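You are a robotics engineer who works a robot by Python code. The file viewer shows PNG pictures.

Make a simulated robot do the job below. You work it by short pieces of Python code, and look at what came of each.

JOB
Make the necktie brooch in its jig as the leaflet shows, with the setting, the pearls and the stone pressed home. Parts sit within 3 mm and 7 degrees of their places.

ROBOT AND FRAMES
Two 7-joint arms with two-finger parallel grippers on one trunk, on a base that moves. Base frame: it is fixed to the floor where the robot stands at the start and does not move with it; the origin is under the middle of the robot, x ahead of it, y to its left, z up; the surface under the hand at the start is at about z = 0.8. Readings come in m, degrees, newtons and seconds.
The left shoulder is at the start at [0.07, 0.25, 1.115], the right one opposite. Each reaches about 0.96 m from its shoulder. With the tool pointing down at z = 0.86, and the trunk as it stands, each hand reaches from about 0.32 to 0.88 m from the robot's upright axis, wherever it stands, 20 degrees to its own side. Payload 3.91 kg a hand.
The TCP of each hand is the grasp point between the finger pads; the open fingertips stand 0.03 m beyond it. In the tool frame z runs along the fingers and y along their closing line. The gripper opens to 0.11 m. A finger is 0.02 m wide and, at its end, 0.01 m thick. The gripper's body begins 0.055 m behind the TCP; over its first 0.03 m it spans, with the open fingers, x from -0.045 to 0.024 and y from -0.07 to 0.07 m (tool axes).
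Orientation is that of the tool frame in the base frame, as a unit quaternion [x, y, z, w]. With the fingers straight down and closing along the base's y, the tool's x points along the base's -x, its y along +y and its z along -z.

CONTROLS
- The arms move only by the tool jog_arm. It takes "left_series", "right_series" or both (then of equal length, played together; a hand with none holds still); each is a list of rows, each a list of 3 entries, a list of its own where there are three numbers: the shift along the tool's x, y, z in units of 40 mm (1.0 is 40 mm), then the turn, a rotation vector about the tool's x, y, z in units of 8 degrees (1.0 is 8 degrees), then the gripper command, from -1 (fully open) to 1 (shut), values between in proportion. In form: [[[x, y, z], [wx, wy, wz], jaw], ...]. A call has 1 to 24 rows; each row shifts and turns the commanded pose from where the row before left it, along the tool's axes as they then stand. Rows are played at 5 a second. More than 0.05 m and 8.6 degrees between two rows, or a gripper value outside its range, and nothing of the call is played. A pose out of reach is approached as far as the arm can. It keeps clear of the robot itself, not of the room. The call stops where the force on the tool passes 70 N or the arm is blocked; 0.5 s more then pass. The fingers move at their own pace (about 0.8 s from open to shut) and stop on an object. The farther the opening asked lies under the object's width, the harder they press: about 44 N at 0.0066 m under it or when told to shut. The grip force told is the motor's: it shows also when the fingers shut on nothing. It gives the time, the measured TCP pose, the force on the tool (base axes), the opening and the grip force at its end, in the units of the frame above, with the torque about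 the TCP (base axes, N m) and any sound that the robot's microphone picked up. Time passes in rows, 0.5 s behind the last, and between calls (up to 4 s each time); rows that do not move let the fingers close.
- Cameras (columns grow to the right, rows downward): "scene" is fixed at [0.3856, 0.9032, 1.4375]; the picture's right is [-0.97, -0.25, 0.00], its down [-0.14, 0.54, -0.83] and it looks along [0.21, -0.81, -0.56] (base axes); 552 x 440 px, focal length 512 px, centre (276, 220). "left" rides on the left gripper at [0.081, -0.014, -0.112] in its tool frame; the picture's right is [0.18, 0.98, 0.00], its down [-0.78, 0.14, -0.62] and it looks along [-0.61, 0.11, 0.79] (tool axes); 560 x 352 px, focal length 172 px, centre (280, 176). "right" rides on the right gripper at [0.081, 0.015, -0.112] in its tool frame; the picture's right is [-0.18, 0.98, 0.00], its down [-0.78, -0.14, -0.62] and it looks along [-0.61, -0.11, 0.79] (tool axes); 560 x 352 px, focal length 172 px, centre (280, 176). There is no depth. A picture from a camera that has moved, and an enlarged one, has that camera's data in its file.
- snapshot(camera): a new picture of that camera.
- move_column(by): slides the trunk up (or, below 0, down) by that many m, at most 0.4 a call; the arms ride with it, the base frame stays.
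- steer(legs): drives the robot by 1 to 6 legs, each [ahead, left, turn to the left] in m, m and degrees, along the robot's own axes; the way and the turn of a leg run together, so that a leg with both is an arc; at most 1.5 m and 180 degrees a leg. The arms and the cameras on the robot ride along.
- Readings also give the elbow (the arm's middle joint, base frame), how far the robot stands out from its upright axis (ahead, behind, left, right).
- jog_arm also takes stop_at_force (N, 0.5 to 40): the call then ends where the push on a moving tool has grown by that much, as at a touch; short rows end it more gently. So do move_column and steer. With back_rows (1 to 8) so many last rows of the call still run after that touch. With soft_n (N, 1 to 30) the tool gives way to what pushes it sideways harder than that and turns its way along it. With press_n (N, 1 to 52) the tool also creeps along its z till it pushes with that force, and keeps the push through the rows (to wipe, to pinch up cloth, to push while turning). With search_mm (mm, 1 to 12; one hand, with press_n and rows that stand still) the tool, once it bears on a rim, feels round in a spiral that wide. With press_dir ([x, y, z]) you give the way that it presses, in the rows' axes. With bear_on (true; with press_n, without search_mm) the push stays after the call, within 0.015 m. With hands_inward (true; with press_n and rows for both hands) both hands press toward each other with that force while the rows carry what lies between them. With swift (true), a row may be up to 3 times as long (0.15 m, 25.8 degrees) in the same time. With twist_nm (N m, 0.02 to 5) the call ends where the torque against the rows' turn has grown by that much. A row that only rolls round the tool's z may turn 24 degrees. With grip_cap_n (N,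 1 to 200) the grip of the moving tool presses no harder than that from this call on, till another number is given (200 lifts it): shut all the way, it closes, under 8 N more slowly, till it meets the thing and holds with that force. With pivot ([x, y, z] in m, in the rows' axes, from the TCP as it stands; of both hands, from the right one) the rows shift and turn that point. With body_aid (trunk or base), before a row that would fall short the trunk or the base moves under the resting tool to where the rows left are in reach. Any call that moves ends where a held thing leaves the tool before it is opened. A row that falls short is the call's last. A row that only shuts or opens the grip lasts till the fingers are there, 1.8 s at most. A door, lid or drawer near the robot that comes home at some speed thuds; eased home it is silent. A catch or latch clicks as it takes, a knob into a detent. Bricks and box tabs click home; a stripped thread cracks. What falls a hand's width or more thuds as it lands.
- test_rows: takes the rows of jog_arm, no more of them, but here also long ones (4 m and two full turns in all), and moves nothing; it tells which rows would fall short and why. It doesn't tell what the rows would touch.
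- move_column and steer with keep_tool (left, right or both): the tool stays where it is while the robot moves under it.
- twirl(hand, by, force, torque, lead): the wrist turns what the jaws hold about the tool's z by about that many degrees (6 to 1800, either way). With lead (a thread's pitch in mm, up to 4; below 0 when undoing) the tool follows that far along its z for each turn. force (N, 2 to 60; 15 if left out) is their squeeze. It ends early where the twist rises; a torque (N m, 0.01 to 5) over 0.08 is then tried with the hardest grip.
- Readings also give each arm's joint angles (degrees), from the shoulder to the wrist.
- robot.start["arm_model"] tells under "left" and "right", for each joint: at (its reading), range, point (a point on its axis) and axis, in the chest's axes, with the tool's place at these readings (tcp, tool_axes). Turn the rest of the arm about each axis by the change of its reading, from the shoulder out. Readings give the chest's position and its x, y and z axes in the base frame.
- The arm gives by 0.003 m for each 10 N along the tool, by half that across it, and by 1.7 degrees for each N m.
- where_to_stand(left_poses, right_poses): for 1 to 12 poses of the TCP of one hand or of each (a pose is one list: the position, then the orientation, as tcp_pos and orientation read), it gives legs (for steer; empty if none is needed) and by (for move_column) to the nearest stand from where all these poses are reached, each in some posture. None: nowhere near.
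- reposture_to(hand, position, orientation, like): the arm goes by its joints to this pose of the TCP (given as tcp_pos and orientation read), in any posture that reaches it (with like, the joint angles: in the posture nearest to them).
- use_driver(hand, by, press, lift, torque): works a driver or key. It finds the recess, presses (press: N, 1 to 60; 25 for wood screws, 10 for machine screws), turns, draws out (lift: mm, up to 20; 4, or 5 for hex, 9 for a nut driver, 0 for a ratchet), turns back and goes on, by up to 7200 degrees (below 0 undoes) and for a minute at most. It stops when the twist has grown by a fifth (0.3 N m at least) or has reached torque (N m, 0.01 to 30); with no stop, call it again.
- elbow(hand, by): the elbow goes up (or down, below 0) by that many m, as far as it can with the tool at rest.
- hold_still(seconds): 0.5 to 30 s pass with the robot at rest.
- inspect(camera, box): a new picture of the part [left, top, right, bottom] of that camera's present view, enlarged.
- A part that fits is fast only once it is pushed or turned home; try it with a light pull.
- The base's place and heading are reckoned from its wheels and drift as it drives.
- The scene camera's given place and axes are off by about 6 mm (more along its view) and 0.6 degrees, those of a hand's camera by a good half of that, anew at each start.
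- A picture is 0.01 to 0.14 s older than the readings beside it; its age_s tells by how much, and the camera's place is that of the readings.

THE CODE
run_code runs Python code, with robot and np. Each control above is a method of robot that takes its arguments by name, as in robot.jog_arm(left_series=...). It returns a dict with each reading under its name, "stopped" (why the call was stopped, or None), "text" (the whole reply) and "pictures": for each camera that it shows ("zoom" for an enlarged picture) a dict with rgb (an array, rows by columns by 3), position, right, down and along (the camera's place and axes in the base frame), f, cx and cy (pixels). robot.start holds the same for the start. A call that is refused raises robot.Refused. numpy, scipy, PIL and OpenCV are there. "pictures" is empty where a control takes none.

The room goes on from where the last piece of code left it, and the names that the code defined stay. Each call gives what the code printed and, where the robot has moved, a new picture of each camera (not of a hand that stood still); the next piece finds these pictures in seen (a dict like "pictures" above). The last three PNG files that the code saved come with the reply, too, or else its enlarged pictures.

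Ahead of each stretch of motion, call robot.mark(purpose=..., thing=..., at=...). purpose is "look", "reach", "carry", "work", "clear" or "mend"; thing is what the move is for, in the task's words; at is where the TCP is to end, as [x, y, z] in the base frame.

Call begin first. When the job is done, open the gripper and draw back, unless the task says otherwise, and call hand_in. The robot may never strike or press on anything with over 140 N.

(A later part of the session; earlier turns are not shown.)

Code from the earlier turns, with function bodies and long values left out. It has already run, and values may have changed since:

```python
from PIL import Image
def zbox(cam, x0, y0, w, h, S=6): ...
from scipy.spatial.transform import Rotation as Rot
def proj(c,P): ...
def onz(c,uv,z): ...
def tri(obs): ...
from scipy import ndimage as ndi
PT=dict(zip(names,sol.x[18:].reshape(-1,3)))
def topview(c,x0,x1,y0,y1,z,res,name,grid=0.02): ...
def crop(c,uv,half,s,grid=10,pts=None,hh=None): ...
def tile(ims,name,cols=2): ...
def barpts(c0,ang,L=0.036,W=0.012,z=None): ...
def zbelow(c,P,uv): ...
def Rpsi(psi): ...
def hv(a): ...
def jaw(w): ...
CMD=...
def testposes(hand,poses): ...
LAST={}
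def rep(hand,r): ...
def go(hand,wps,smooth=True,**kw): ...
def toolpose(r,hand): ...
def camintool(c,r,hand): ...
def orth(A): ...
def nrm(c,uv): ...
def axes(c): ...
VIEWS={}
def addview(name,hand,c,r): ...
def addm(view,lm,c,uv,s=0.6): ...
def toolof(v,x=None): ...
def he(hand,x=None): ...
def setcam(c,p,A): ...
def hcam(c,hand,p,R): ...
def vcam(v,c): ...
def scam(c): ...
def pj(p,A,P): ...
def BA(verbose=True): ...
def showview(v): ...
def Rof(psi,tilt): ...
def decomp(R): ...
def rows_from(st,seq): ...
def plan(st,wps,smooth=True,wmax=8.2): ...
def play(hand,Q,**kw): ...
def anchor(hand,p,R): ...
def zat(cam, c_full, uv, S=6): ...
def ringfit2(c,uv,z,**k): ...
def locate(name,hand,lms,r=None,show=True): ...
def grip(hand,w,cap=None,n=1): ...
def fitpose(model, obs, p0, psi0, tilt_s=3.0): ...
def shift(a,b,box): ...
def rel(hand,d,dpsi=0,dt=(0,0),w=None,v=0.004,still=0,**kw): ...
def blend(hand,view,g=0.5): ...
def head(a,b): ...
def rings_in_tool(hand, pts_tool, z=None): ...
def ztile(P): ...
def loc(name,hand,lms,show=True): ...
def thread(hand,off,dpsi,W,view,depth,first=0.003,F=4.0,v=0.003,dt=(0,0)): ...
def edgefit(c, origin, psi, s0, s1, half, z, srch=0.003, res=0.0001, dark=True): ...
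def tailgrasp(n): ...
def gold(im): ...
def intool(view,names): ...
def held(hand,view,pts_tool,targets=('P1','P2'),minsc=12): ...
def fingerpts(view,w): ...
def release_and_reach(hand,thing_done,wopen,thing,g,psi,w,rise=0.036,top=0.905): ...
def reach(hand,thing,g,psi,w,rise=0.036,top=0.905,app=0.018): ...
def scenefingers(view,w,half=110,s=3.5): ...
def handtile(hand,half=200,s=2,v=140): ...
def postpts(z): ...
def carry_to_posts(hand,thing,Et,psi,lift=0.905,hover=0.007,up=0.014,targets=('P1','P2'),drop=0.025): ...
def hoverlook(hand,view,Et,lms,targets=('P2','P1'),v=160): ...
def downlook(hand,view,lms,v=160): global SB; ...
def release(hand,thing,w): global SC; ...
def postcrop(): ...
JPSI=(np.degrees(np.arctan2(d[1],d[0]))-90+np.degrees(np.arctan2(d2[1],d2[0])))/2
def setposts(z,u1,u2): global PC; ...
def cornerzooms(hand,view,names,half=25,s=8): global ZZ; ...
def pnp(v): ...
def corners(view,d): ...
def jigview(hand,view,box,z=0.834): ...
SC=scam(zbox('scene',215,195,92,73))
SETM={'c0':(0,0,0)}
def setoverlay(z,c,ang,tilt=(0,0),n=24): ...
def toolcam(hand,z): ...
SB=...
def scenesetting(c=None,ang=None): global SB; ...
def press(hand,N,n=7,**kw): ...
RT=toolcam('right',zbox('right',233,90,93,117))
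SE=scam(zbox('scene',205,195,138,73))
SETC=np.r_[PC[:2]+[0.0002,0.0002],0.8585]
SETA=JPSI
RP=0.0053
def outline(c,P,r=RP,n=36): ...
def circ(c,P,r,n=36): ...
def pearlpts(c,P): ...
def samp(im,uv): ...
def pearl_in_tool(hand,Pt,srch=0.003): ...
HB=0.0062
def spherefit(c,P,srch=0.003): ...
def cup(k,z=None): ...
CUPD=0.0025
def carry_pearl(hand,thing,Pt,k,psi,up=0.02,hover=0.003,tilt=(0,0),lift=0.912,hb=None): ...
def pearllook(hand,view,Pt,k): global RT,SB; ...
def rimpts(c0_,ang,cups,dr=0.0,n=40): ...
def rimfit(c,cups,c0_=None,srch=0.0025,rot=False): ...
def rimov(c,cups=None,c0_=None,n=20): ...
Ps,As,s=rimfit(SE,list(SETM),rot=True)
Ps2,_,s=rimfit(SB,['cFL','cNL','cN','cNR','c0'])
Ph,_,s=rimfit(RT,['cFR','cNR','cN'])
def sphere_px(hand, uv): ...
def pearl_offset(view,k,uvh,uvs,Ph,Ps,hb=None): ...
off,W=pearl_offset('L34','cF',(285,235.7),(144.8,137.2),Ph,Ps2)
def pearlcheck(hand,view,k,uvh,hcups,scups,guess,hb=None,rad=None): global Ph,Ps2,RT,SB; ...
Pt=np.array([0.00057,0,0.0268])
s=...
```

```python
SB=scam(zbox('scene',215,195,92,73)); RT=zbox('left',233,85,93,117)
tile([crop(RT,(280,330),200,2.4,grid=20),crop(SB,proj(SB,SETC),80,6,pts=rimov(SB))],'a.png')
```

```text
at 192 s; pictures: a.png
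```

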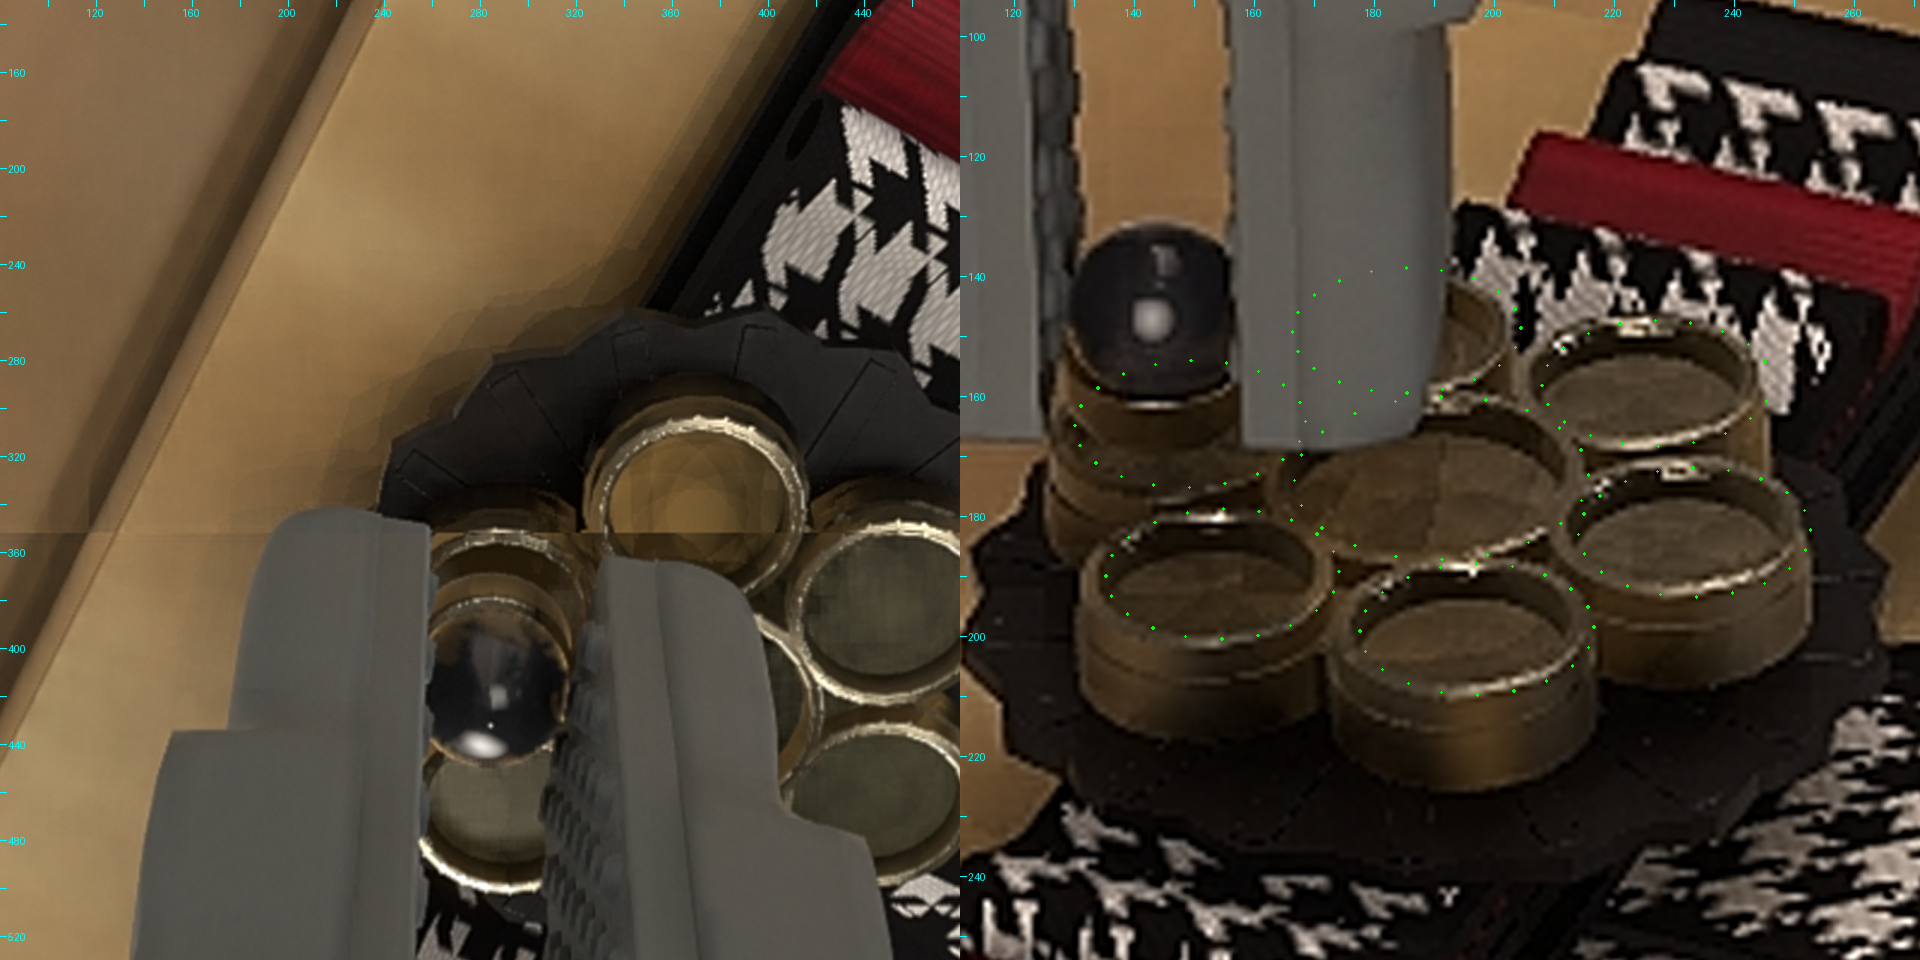

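```python
robot.mark(purpose='work',thing='first dark pearl',at=[0.6775,0.0798,0.8855])
r=rel('left',[0.0002,-0.0002,-0.0052],v=0.001,stop_at_force=4)
print(r['text'])
SB=scam(zbox('scene',215,195,92,73)); RT=zbox('left',233,85,93,117)
tile([crop(RT,(280,330),200,2.4,grid=20),crop(SB,proj(SB,SETC),80,6,pts=rimov(SB))],'a.png')
```

```text
t=193.7 stop=stopped in row 6 (left hand): the force on the tool changed by as much as was asked; the commanded pose now lies on the row's line, as far along as the tool got cmd=[0.6774 0.0796 0.8856] psi=103.00 meas-cmd(mm)=[ 0.3 -0.5  4.7] rot=[0.   0.   0.24] F=[-0.3, 0.1, 1.2] T=[0.0, 0.02, 0.0] w=0.0097 g=21.7
{'heard': 'snap'}
time: 193.7
left_tcp_pos: [0.6777, 0.0791, 0.8903]
left_orientation: [0.784, -0.621, 0.0, 0.0]
left_ft_force: [-0.3, 0.1, 1.2]
left_ft_torque: [0.0, 0.02, 0.0]
left_gripper_width: 0.0097
left_grasp_force: 21.7
left_joint angles: [86.7, 21.2, -89.8, 77.2, 87.0, -88.3, 159.3]
left_elbow: [0.4534, 0.3771, 1.0955]
right_tcp_pos: [0.6301, -0.2091, 0.8545]
right_orientation: [0.044, 0.999, 0.002, 0.001]
right_ft_force: [-0.6, -0.4, -0.2]
right_ft_torque: [0.04, -0.02, 0.0]
right_gripper_width: 0.026
right_grasp_force: 0.0
right_joint angles: [83.2, 39.8, -90.4, 92.5, -95.6, 85.2, -122.1]
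right_elbow: [0.3903, -0.4933, 1.0767]
left joints allow a turn about the tool's z of: [330.0, -10.0]
trunk travel left (down, up): [-0.552, 0.388]
robot x, y, heading: [-0.002, -0.0001, 0.1]
stands out: [0.738, 0.29, 0.447, 0.564]
chest position: [0.0054, -0.0005, 1.1174]
chest axes: [[1.0, 0.0, -0.0045], [0.0, 1.0, 0.0006], [0.0045, -0.0006, 1.0]]
heard: snap
stopped in row 6 (left hand): the force on the tool changed by as much as was asked; the commanded pose now lies on the row's line, as far along as the tool got
at 194 s; pictures: scene, left, a.png
```

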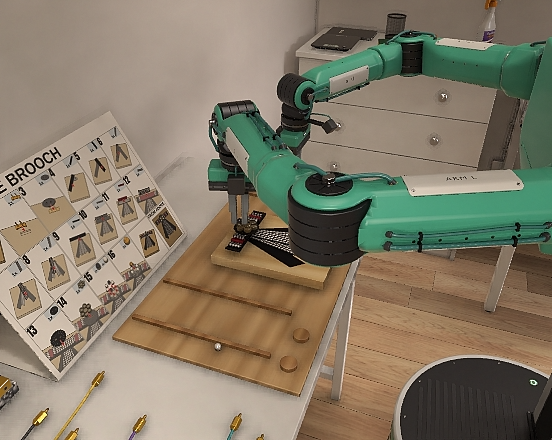

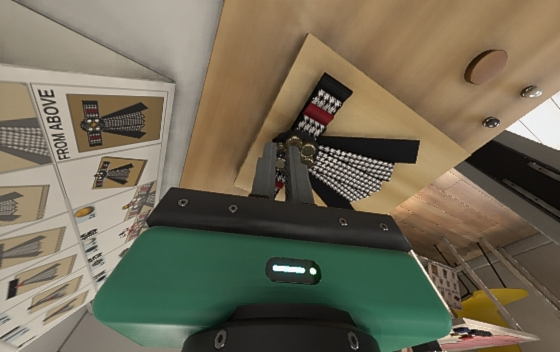

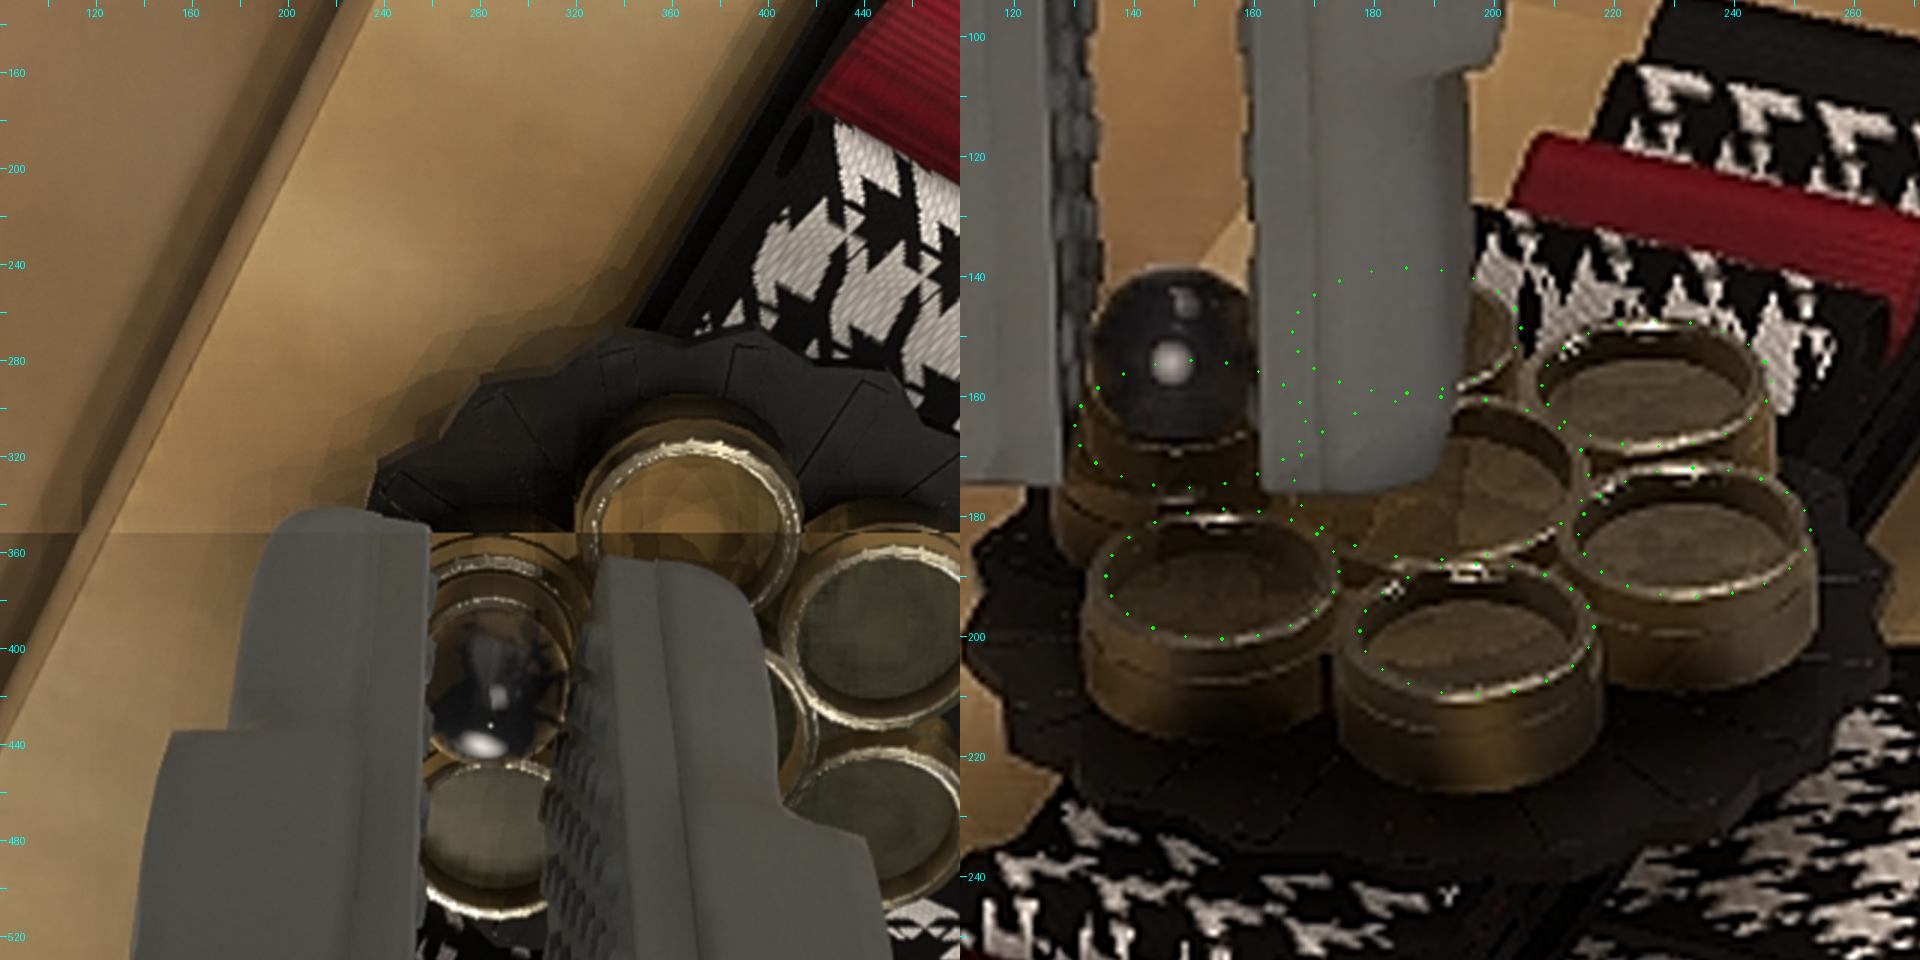

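```python
CMD['left']['p'][2]=0.8891
SB0=SB; RT0=RT
r=press('left',8,n=5)
SB=scam(zbox('scene',215,195,92,73)); RT=zbox('left',233,85,93,117)
tile([crop(RT,(280,330),200,2.4,grid=20),crop(SB,proj(SB,SETC),80,6,pts=rimov(SB))],'a.png')
```

```text
t=194.8 stop=None cmd=[0.6774 0.0796 0.8891] psi=103.00 meas-cmd(mm)=[ 0.5 -1.1  1. ] rot=[ 0.02 -0.16  0.24] F=[0.6, -1.2, 8.2] T=[-0.02, 0.02, 0.01] w=0.0097 g=22.0
{'left_mean force': [0.92, 0.34, 6.43], 'right_mean force': [0.09, 0.01, -0.13]}
at 195 s; pictures: scene, a.png
```

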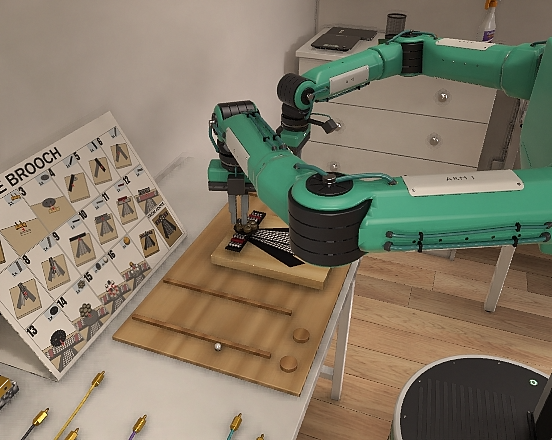

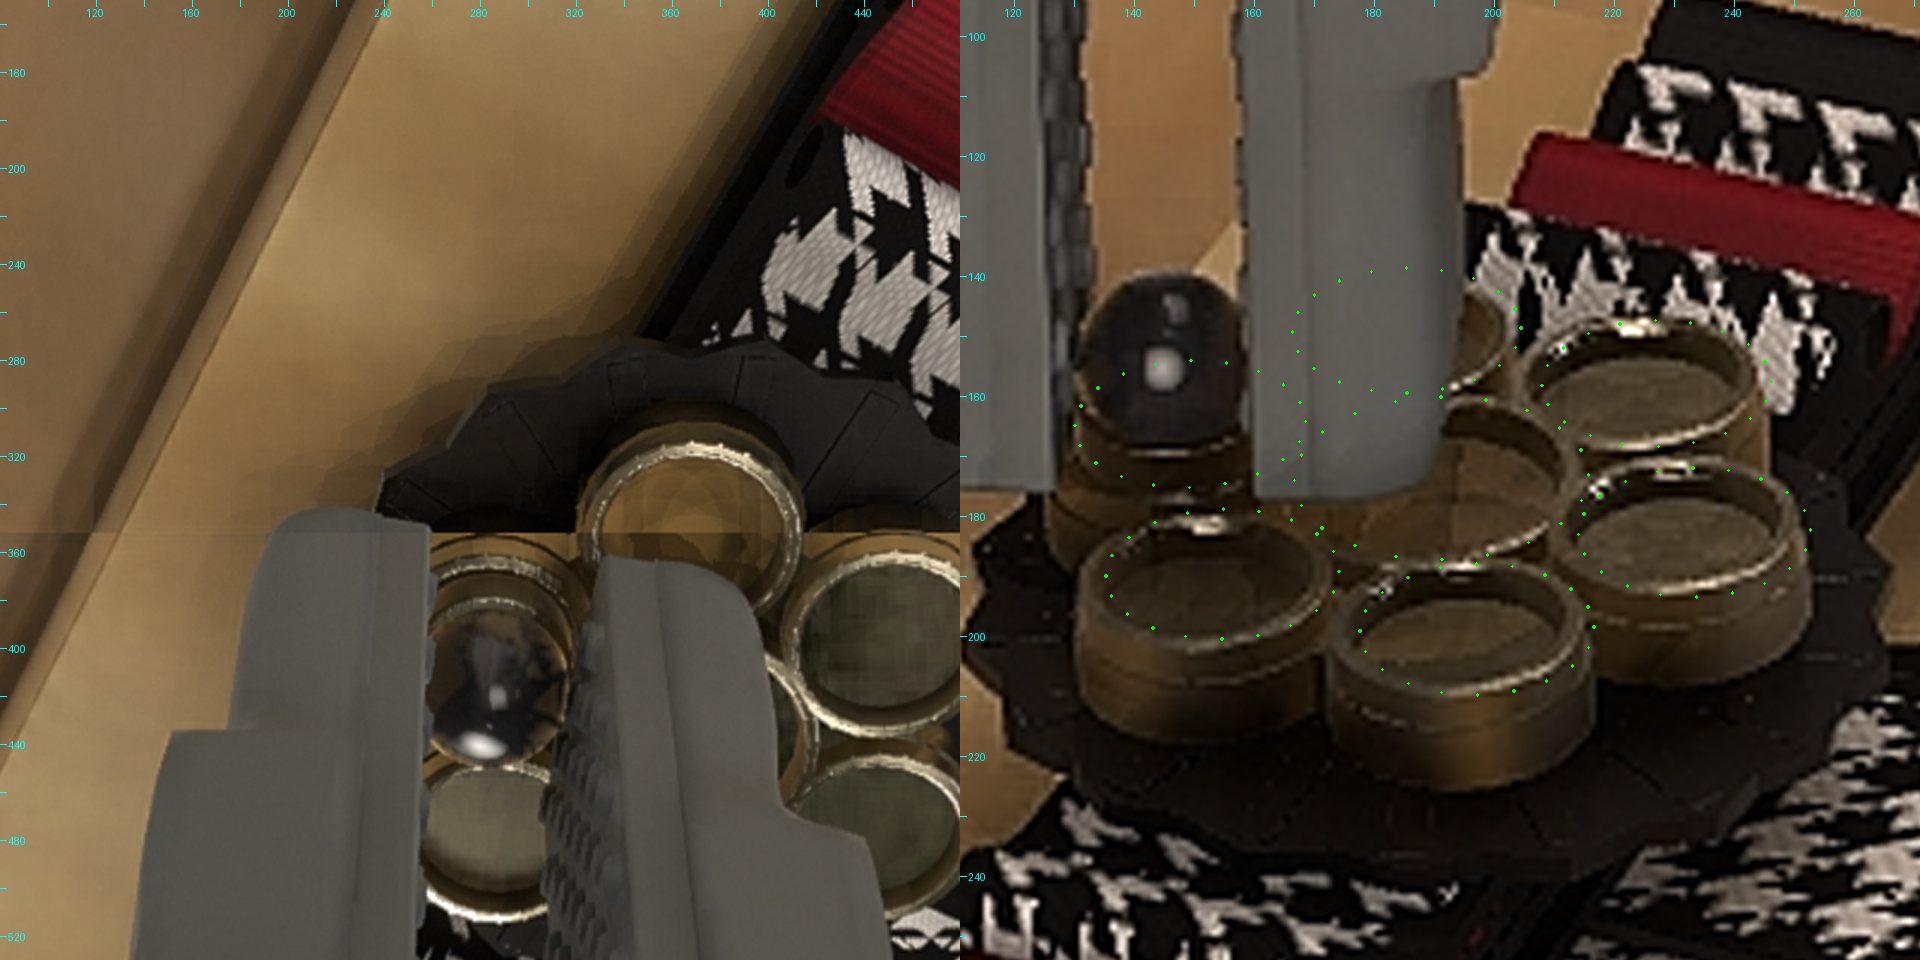

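```python
SB1=SB
r=rel('left',[0,0,0.0030],v=0.001,stop_at_force=12)
SB=scam(zbox('scene',215,195,92,73)); RT=zbox('left',233,85,93,117)
tile([crop(RT,(280,330),200,2.4,grid=20),crop(SB,proj(SB,SETC),80,6,pts=rimov(SB))],'a.png')
print(shift(SB1,SB,(130,180,176,220)),shift(SB1,SB,(205,145,255,210)),shift(SB1,SB,(120,100,200,170)))
```

```text
t=195.8 stop=None cmd=[0.6774 0.0796 0.8921] psi=103.00 meas-cmd(mm)=[ 0.7 -0.5 -1.1] rot=[0.   0.   0.24] F=[0.7, 0.6, 3.3] T=[0.01, -0.01, -0.03] w=0.0097 g=21.8
((0.7713325180077071, -0.25153157984579266), 0.9708667382597923) ((0.5566240217801806, -0.15632113070279985), 0.9255387846628825) ((0.8879541563450744, -0.6031480842323447), 0.9891389527254635)
at 196 s; pictures: scene, a.png
```

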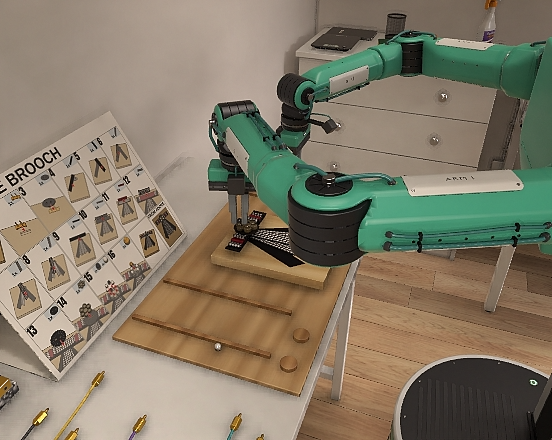

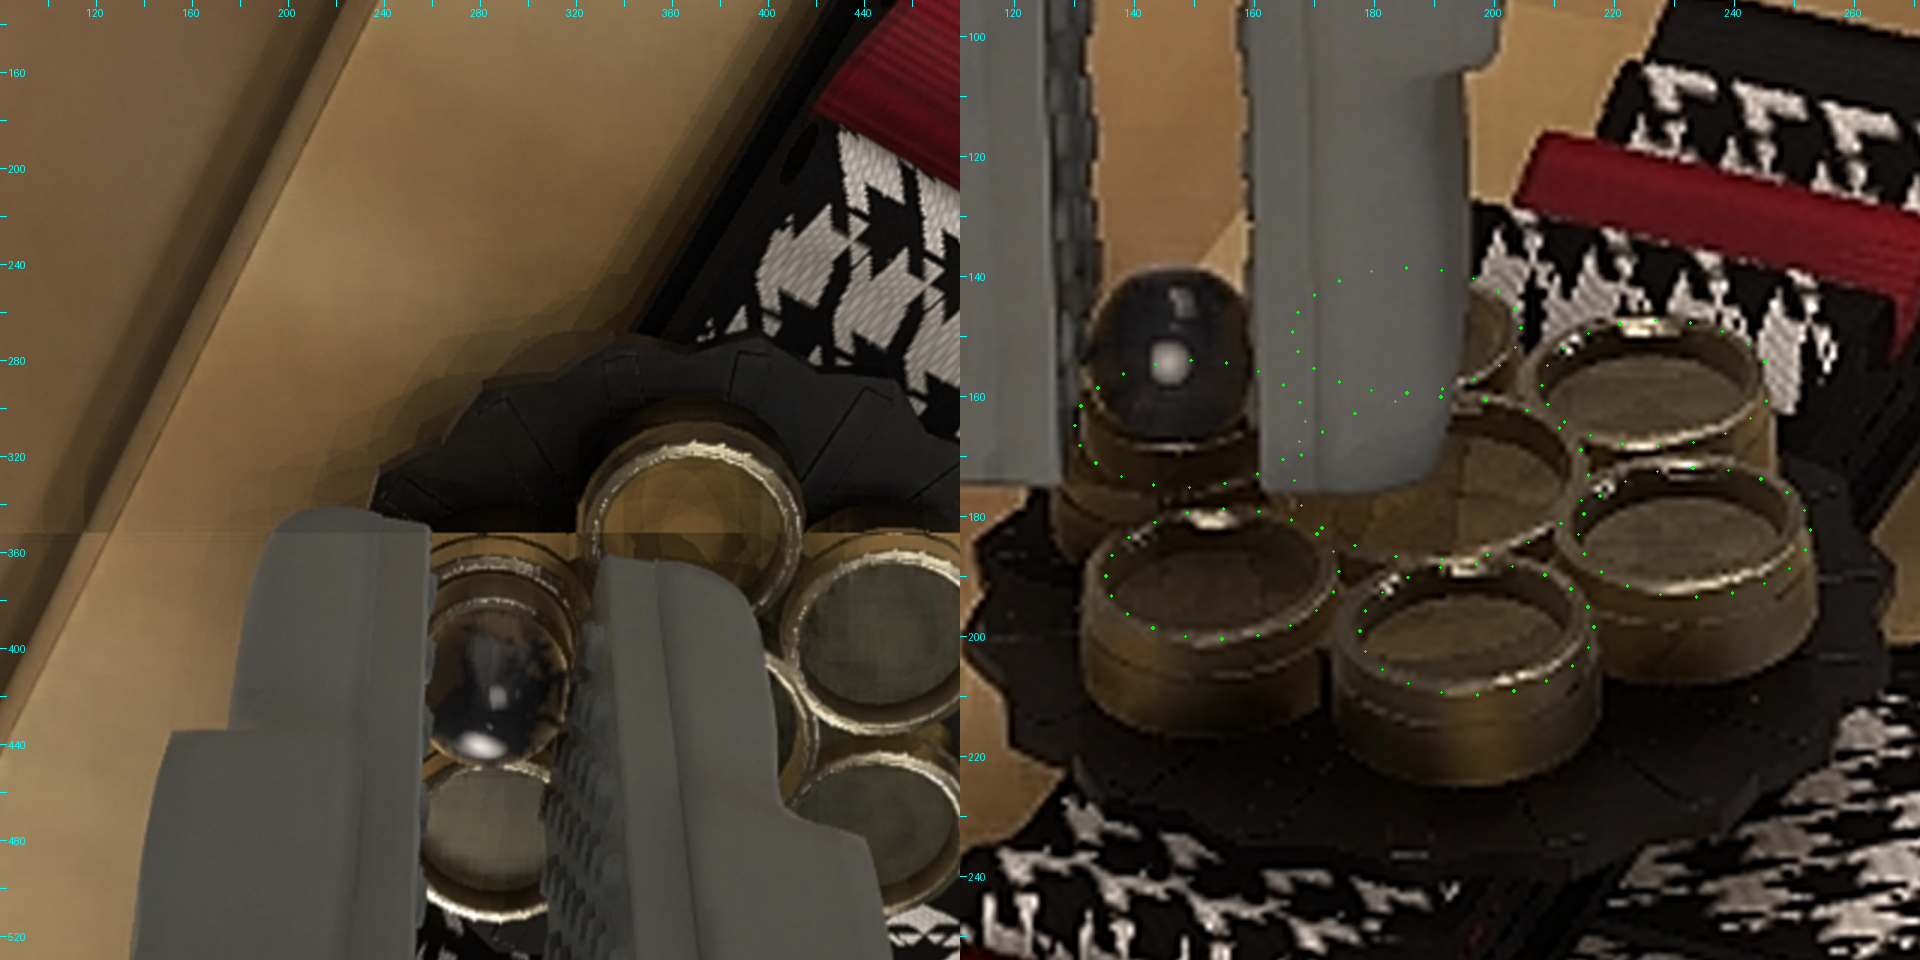

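```python
SB1=SB
r=rel('left',[0,0,0.0025],v=0.001)
SB=scam(zbox('scene',215,195,92,73)); RT=zbox('left',233,85,93,117)
tile([crop(RT,(280,330),200,2.4,grid=20),crop(SB,proj(SB,SETC),80,6,pts=rimov(SB))],'a.png')
print(shift(SB1,SB,(130,180,176,220)),shift(SB1,SB,(205,145,255,210)),shift(SB1,SB,(120,100,200,170)))
```

```text
t=196.6 stop=None cmd=[0.6774 0.0796 0.8946] psi=103.00 meas-cmd(mm)=[ 0.8  0.8 -4.3] rot=[0.07 0.09 0.24] F=[-0.8, 0.7, -0.4] T=[0.01, 0.03, -0.01] w=0.0097 g=22.0
((0.2393957536366358, -0.9014903707693058), 0.8111704852432012) ((-0.30435443182374655, -0.5238082540328861), 0.9231838581297133) ((-0.10465425428586883, -1.1210674328028105), 0.8783588253789478)
at 197 s; pictures: scene, a.png
```

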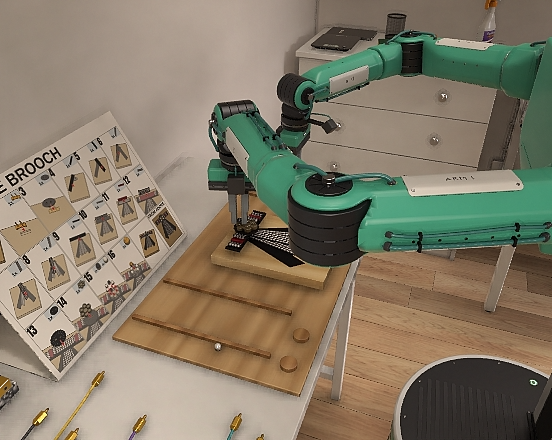

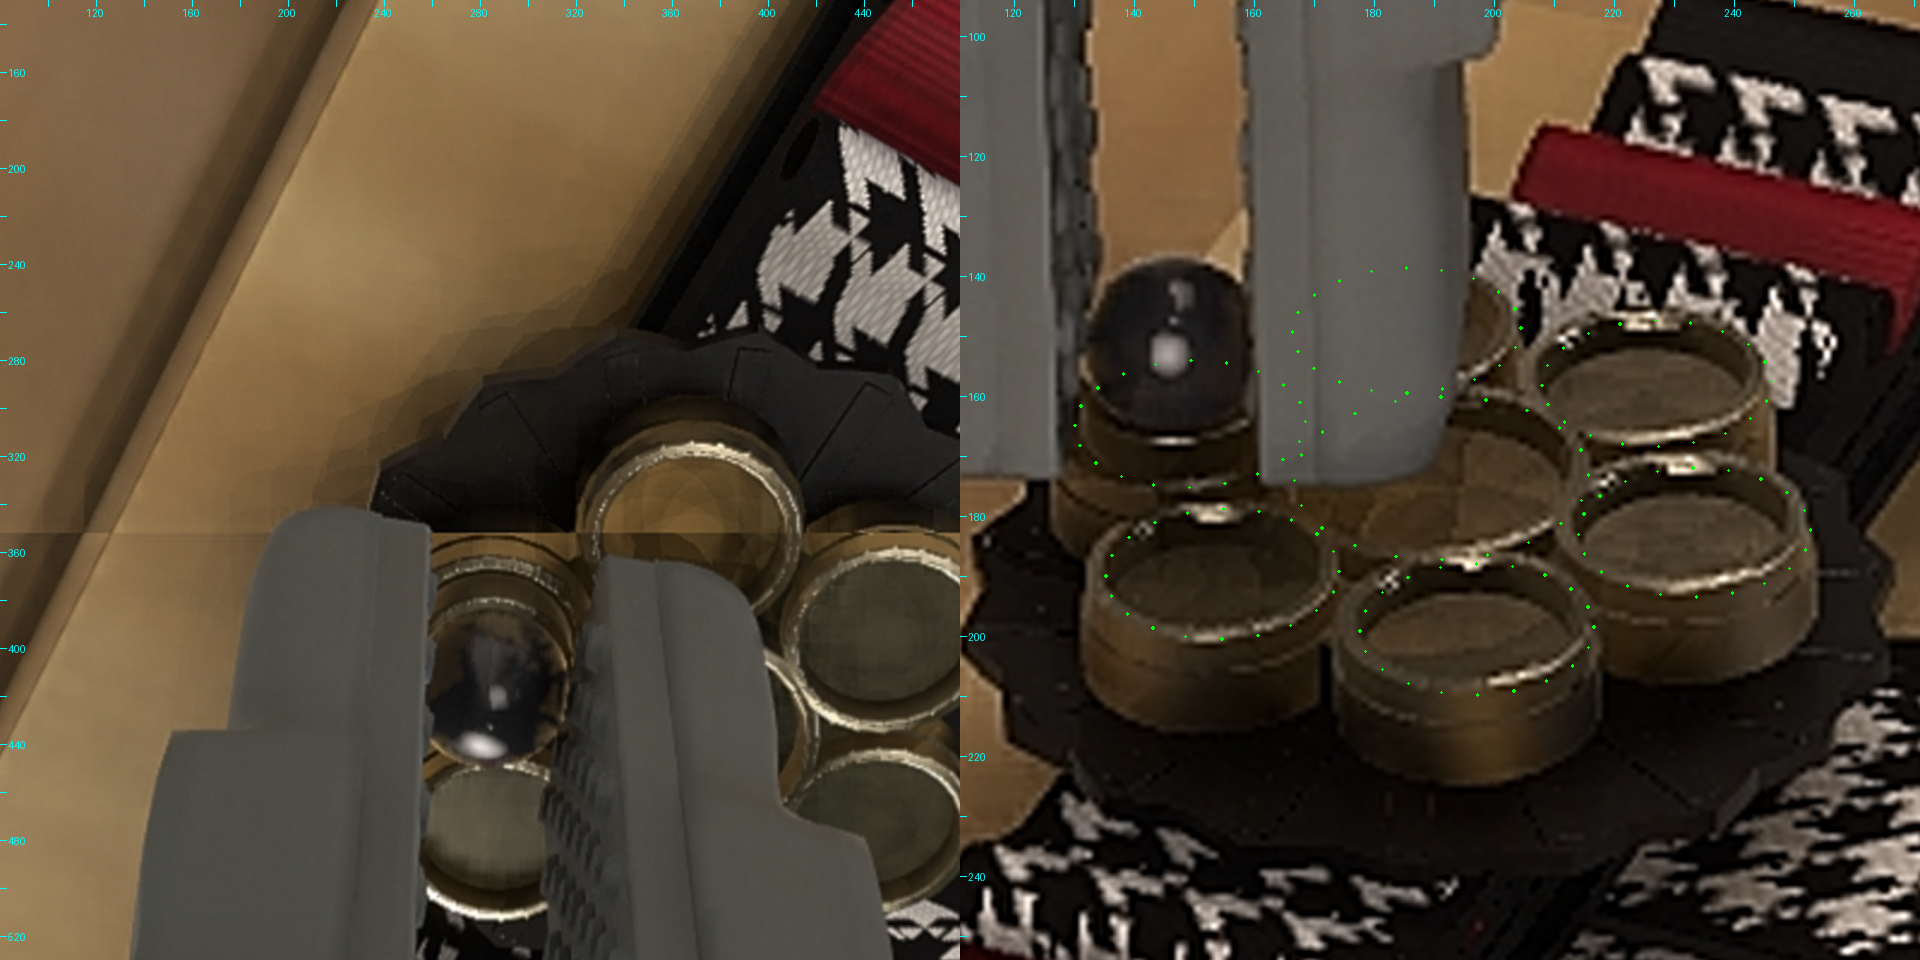

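```python
CMD['left']['p'][2]=0.8905
wp1=np.array([0.6173,0.3751,0.8087+HB]); print(HB,RP,CUPD,PT.get('wp1'))
Z=ztile(wp1); uv=proj(Z,wp1); print(uv)
crop(Z,uv,70,7,pts=pearlpts(Z,wp1)).save('a.png')
```

```text
0.0062 0.0053 0.0025 [0.6173 0.3751 0.8166]
[276.1748 220.0102]
at 197 s; pictures: a.png
```

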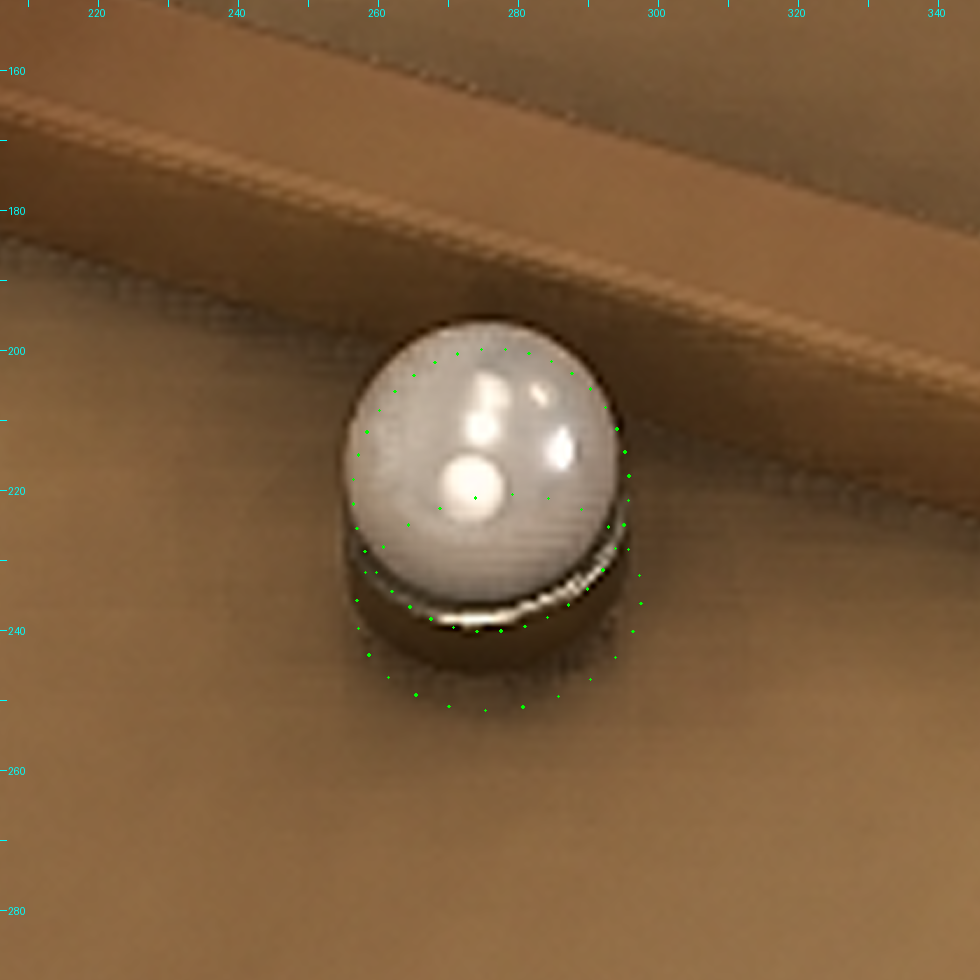

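```python
for zb in (0.8087,0.8104):
    Pp=onz(Z,np.array([274.9,215.7]),zb+HB)
    A=onz(Z,np.array([206,181.5]),zb);B=onz(Z,np.array([346,223.5]),zb)
    d=(A-B)/np.linalg.norm(A-B); nn=np.array([-d[1],d[0],0])
    print(zb,Pp,A,B,np.degrees(np.arctan2(d[1],d[0])),(Pp-A)@nn)
print(PT.keys())
mz=zbox('scene',120,300,184,73); Image.fromarray(mz['rgb']).save('a.png')
```

```text
0.8087 [0.6182 0.3737 0.8149] [0.6432 0.3618 0.8087] [0.6009 0.3658 0.8087] -5.407833324462095 0.009531798771670085
0.8104 [0.6175 0.3752 0.8166] [0.6425 0.3633 0.8104] [0.6003 0.3673 0.8104] -5.407833324462056 0.009519892077196413
dict_keys(['bA1', 'bA2', 'bB1', 'bB2', 'hC1', 'hC2', 'hD1', 'hD2', 'f1', 'f2', 'red1', 'red2', 'bb1', 'bb2', 'sb1', 'sb2', 'lb1', 'lb2', 'ro1', 'ro2', 'jFL', 'jNL', 'jFR', 'jNR', 'sFR', 'sNR', 'sNL', 'sFL', 'p1', 'p2', 'bdFR', 'bdNR', 'bdFL', 'wp1', 'dp1', 'wp2', 'wp3', 'wp4', 'dp2', 'stone', 'barA', 'barB', 'barC', 'barD', 'c0', 'cN', 'cNL', 'cFL', 'cF', 'cFR', 'cNR', 'hE1', 'hE2', 'P1', 'P2'])
at 197 s; pictures: a.png
```

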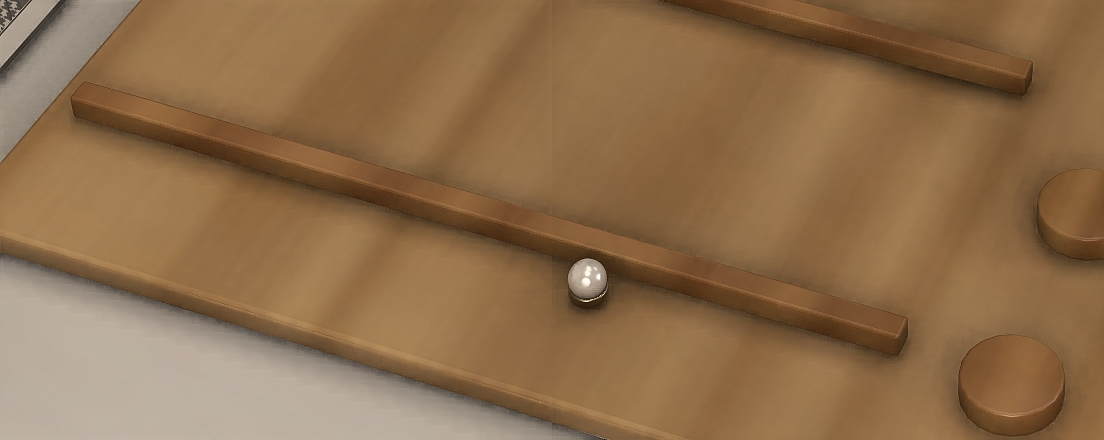

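```python
release('left','first dark pearl',0.017)
im1=crop(SC,proj(SC,SETC),80,6,pts=rimov(SC))
wp1=np.array([0.6178,0.3745,0.8157])
g=wp1-Rpsi(85)@np.array([0.0035,0,0.0268]); print(g)
def reach2(hand,thing,g,psi,w,stop=0.014,rise=0.03,top=0.91,tilt=(0,0)):
    st=CMD[hand]; p=st['p'].copy(); g=np.array(g,float); t0=st['tilt'].copy(); t1=np.array(tilt,float)
    robot.mark(purpose='reach',thing=thing,at=g.tolist())
    d=g-p; d[2]=0; u=d/np.linalg.norm(d); dp=psi-st['psi']; top=max(top,p[2]+rise)
    wps=[(p+[0,0,rise*0.6],None,None,0.010,t0)] if rise>0 else []
    wps+=[(np.r_[(p+u*0.015)[:2],top],st['psi']+0.08*dp,None,0.025,t0+0.08*(t1-t0)),(np.r_[(g-u*0.015)[:2],max(g[2]+0.045,top-0.02)],psi-0.04*dp,w,0.036,t0+0.96*(t1-t0)),(g+[0,0,stop+0.01],psi,w,0.02,t1),(g+[0,0,stop],psi,w,0.008,t1)]
    return go(hand,wps)
r=reach2('left','white pearl',g,85,0.022)
c0=loc('L36','left',[],False)
RT=vcam('L36',zbox('left',233,85,93,117)); Z=ztile(wp1); SC=scam(zbox('scene',215,195,92,73))
tile([crop(RT,proj(RT,wp1)+[0,40],150,3,grid=20,pts=pearlpts(RT,wp1)),crop(Z,proj(Z,wp1)-[0,30],75,6,pts=[proj(Z,P) for P in fingerpts('L36',r['left_gripper_width'])])],'a.png')
tile([im1,crop(SC,proj(SC,SETC),80,6,pts=rimov(SC))],'b.png')
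```

```text
t=197.2 stop=None cmd=[0.6774 0.0796 0.8905] psi=103.00 meas-cmd(mm)=[-0.6  0.1  1.3] rot=[0.07 0.09 0.24] F=[0.0, 0.5, 0.2] T=[0.0, 0.0, 0.0] w=0.0168 g=0.0
{'left_mean force': [0.11, -0.22, -0.39], 'right_mean force': [0.16, 0.1, -0.14]}
[0.6181 0.378  0.8425]
t=200.7 stop=None cmd=[0.6181 0.378  0.8565] psi=85.00 meas-cmd(mm)=[-0.3  1.6  1.3] rot=[-0.23  0.25  0.38] F=[0.4, 1.3, 0.3] T=[0.01, -0.02, -0.01] w=0.0218 g=0.0
L36 true [0.6181 0.3793 0.857 ] -cam [-0.5  0.4  1.5] [0.01 0.   0.  ] -tcp [ 0.3 -0.3 -0.8] -cmd [0.  1.4 0.5] [-0.32  0.23  0.33]
   res []
at 201 s; pictures: scene, left, a.png, b.png
```

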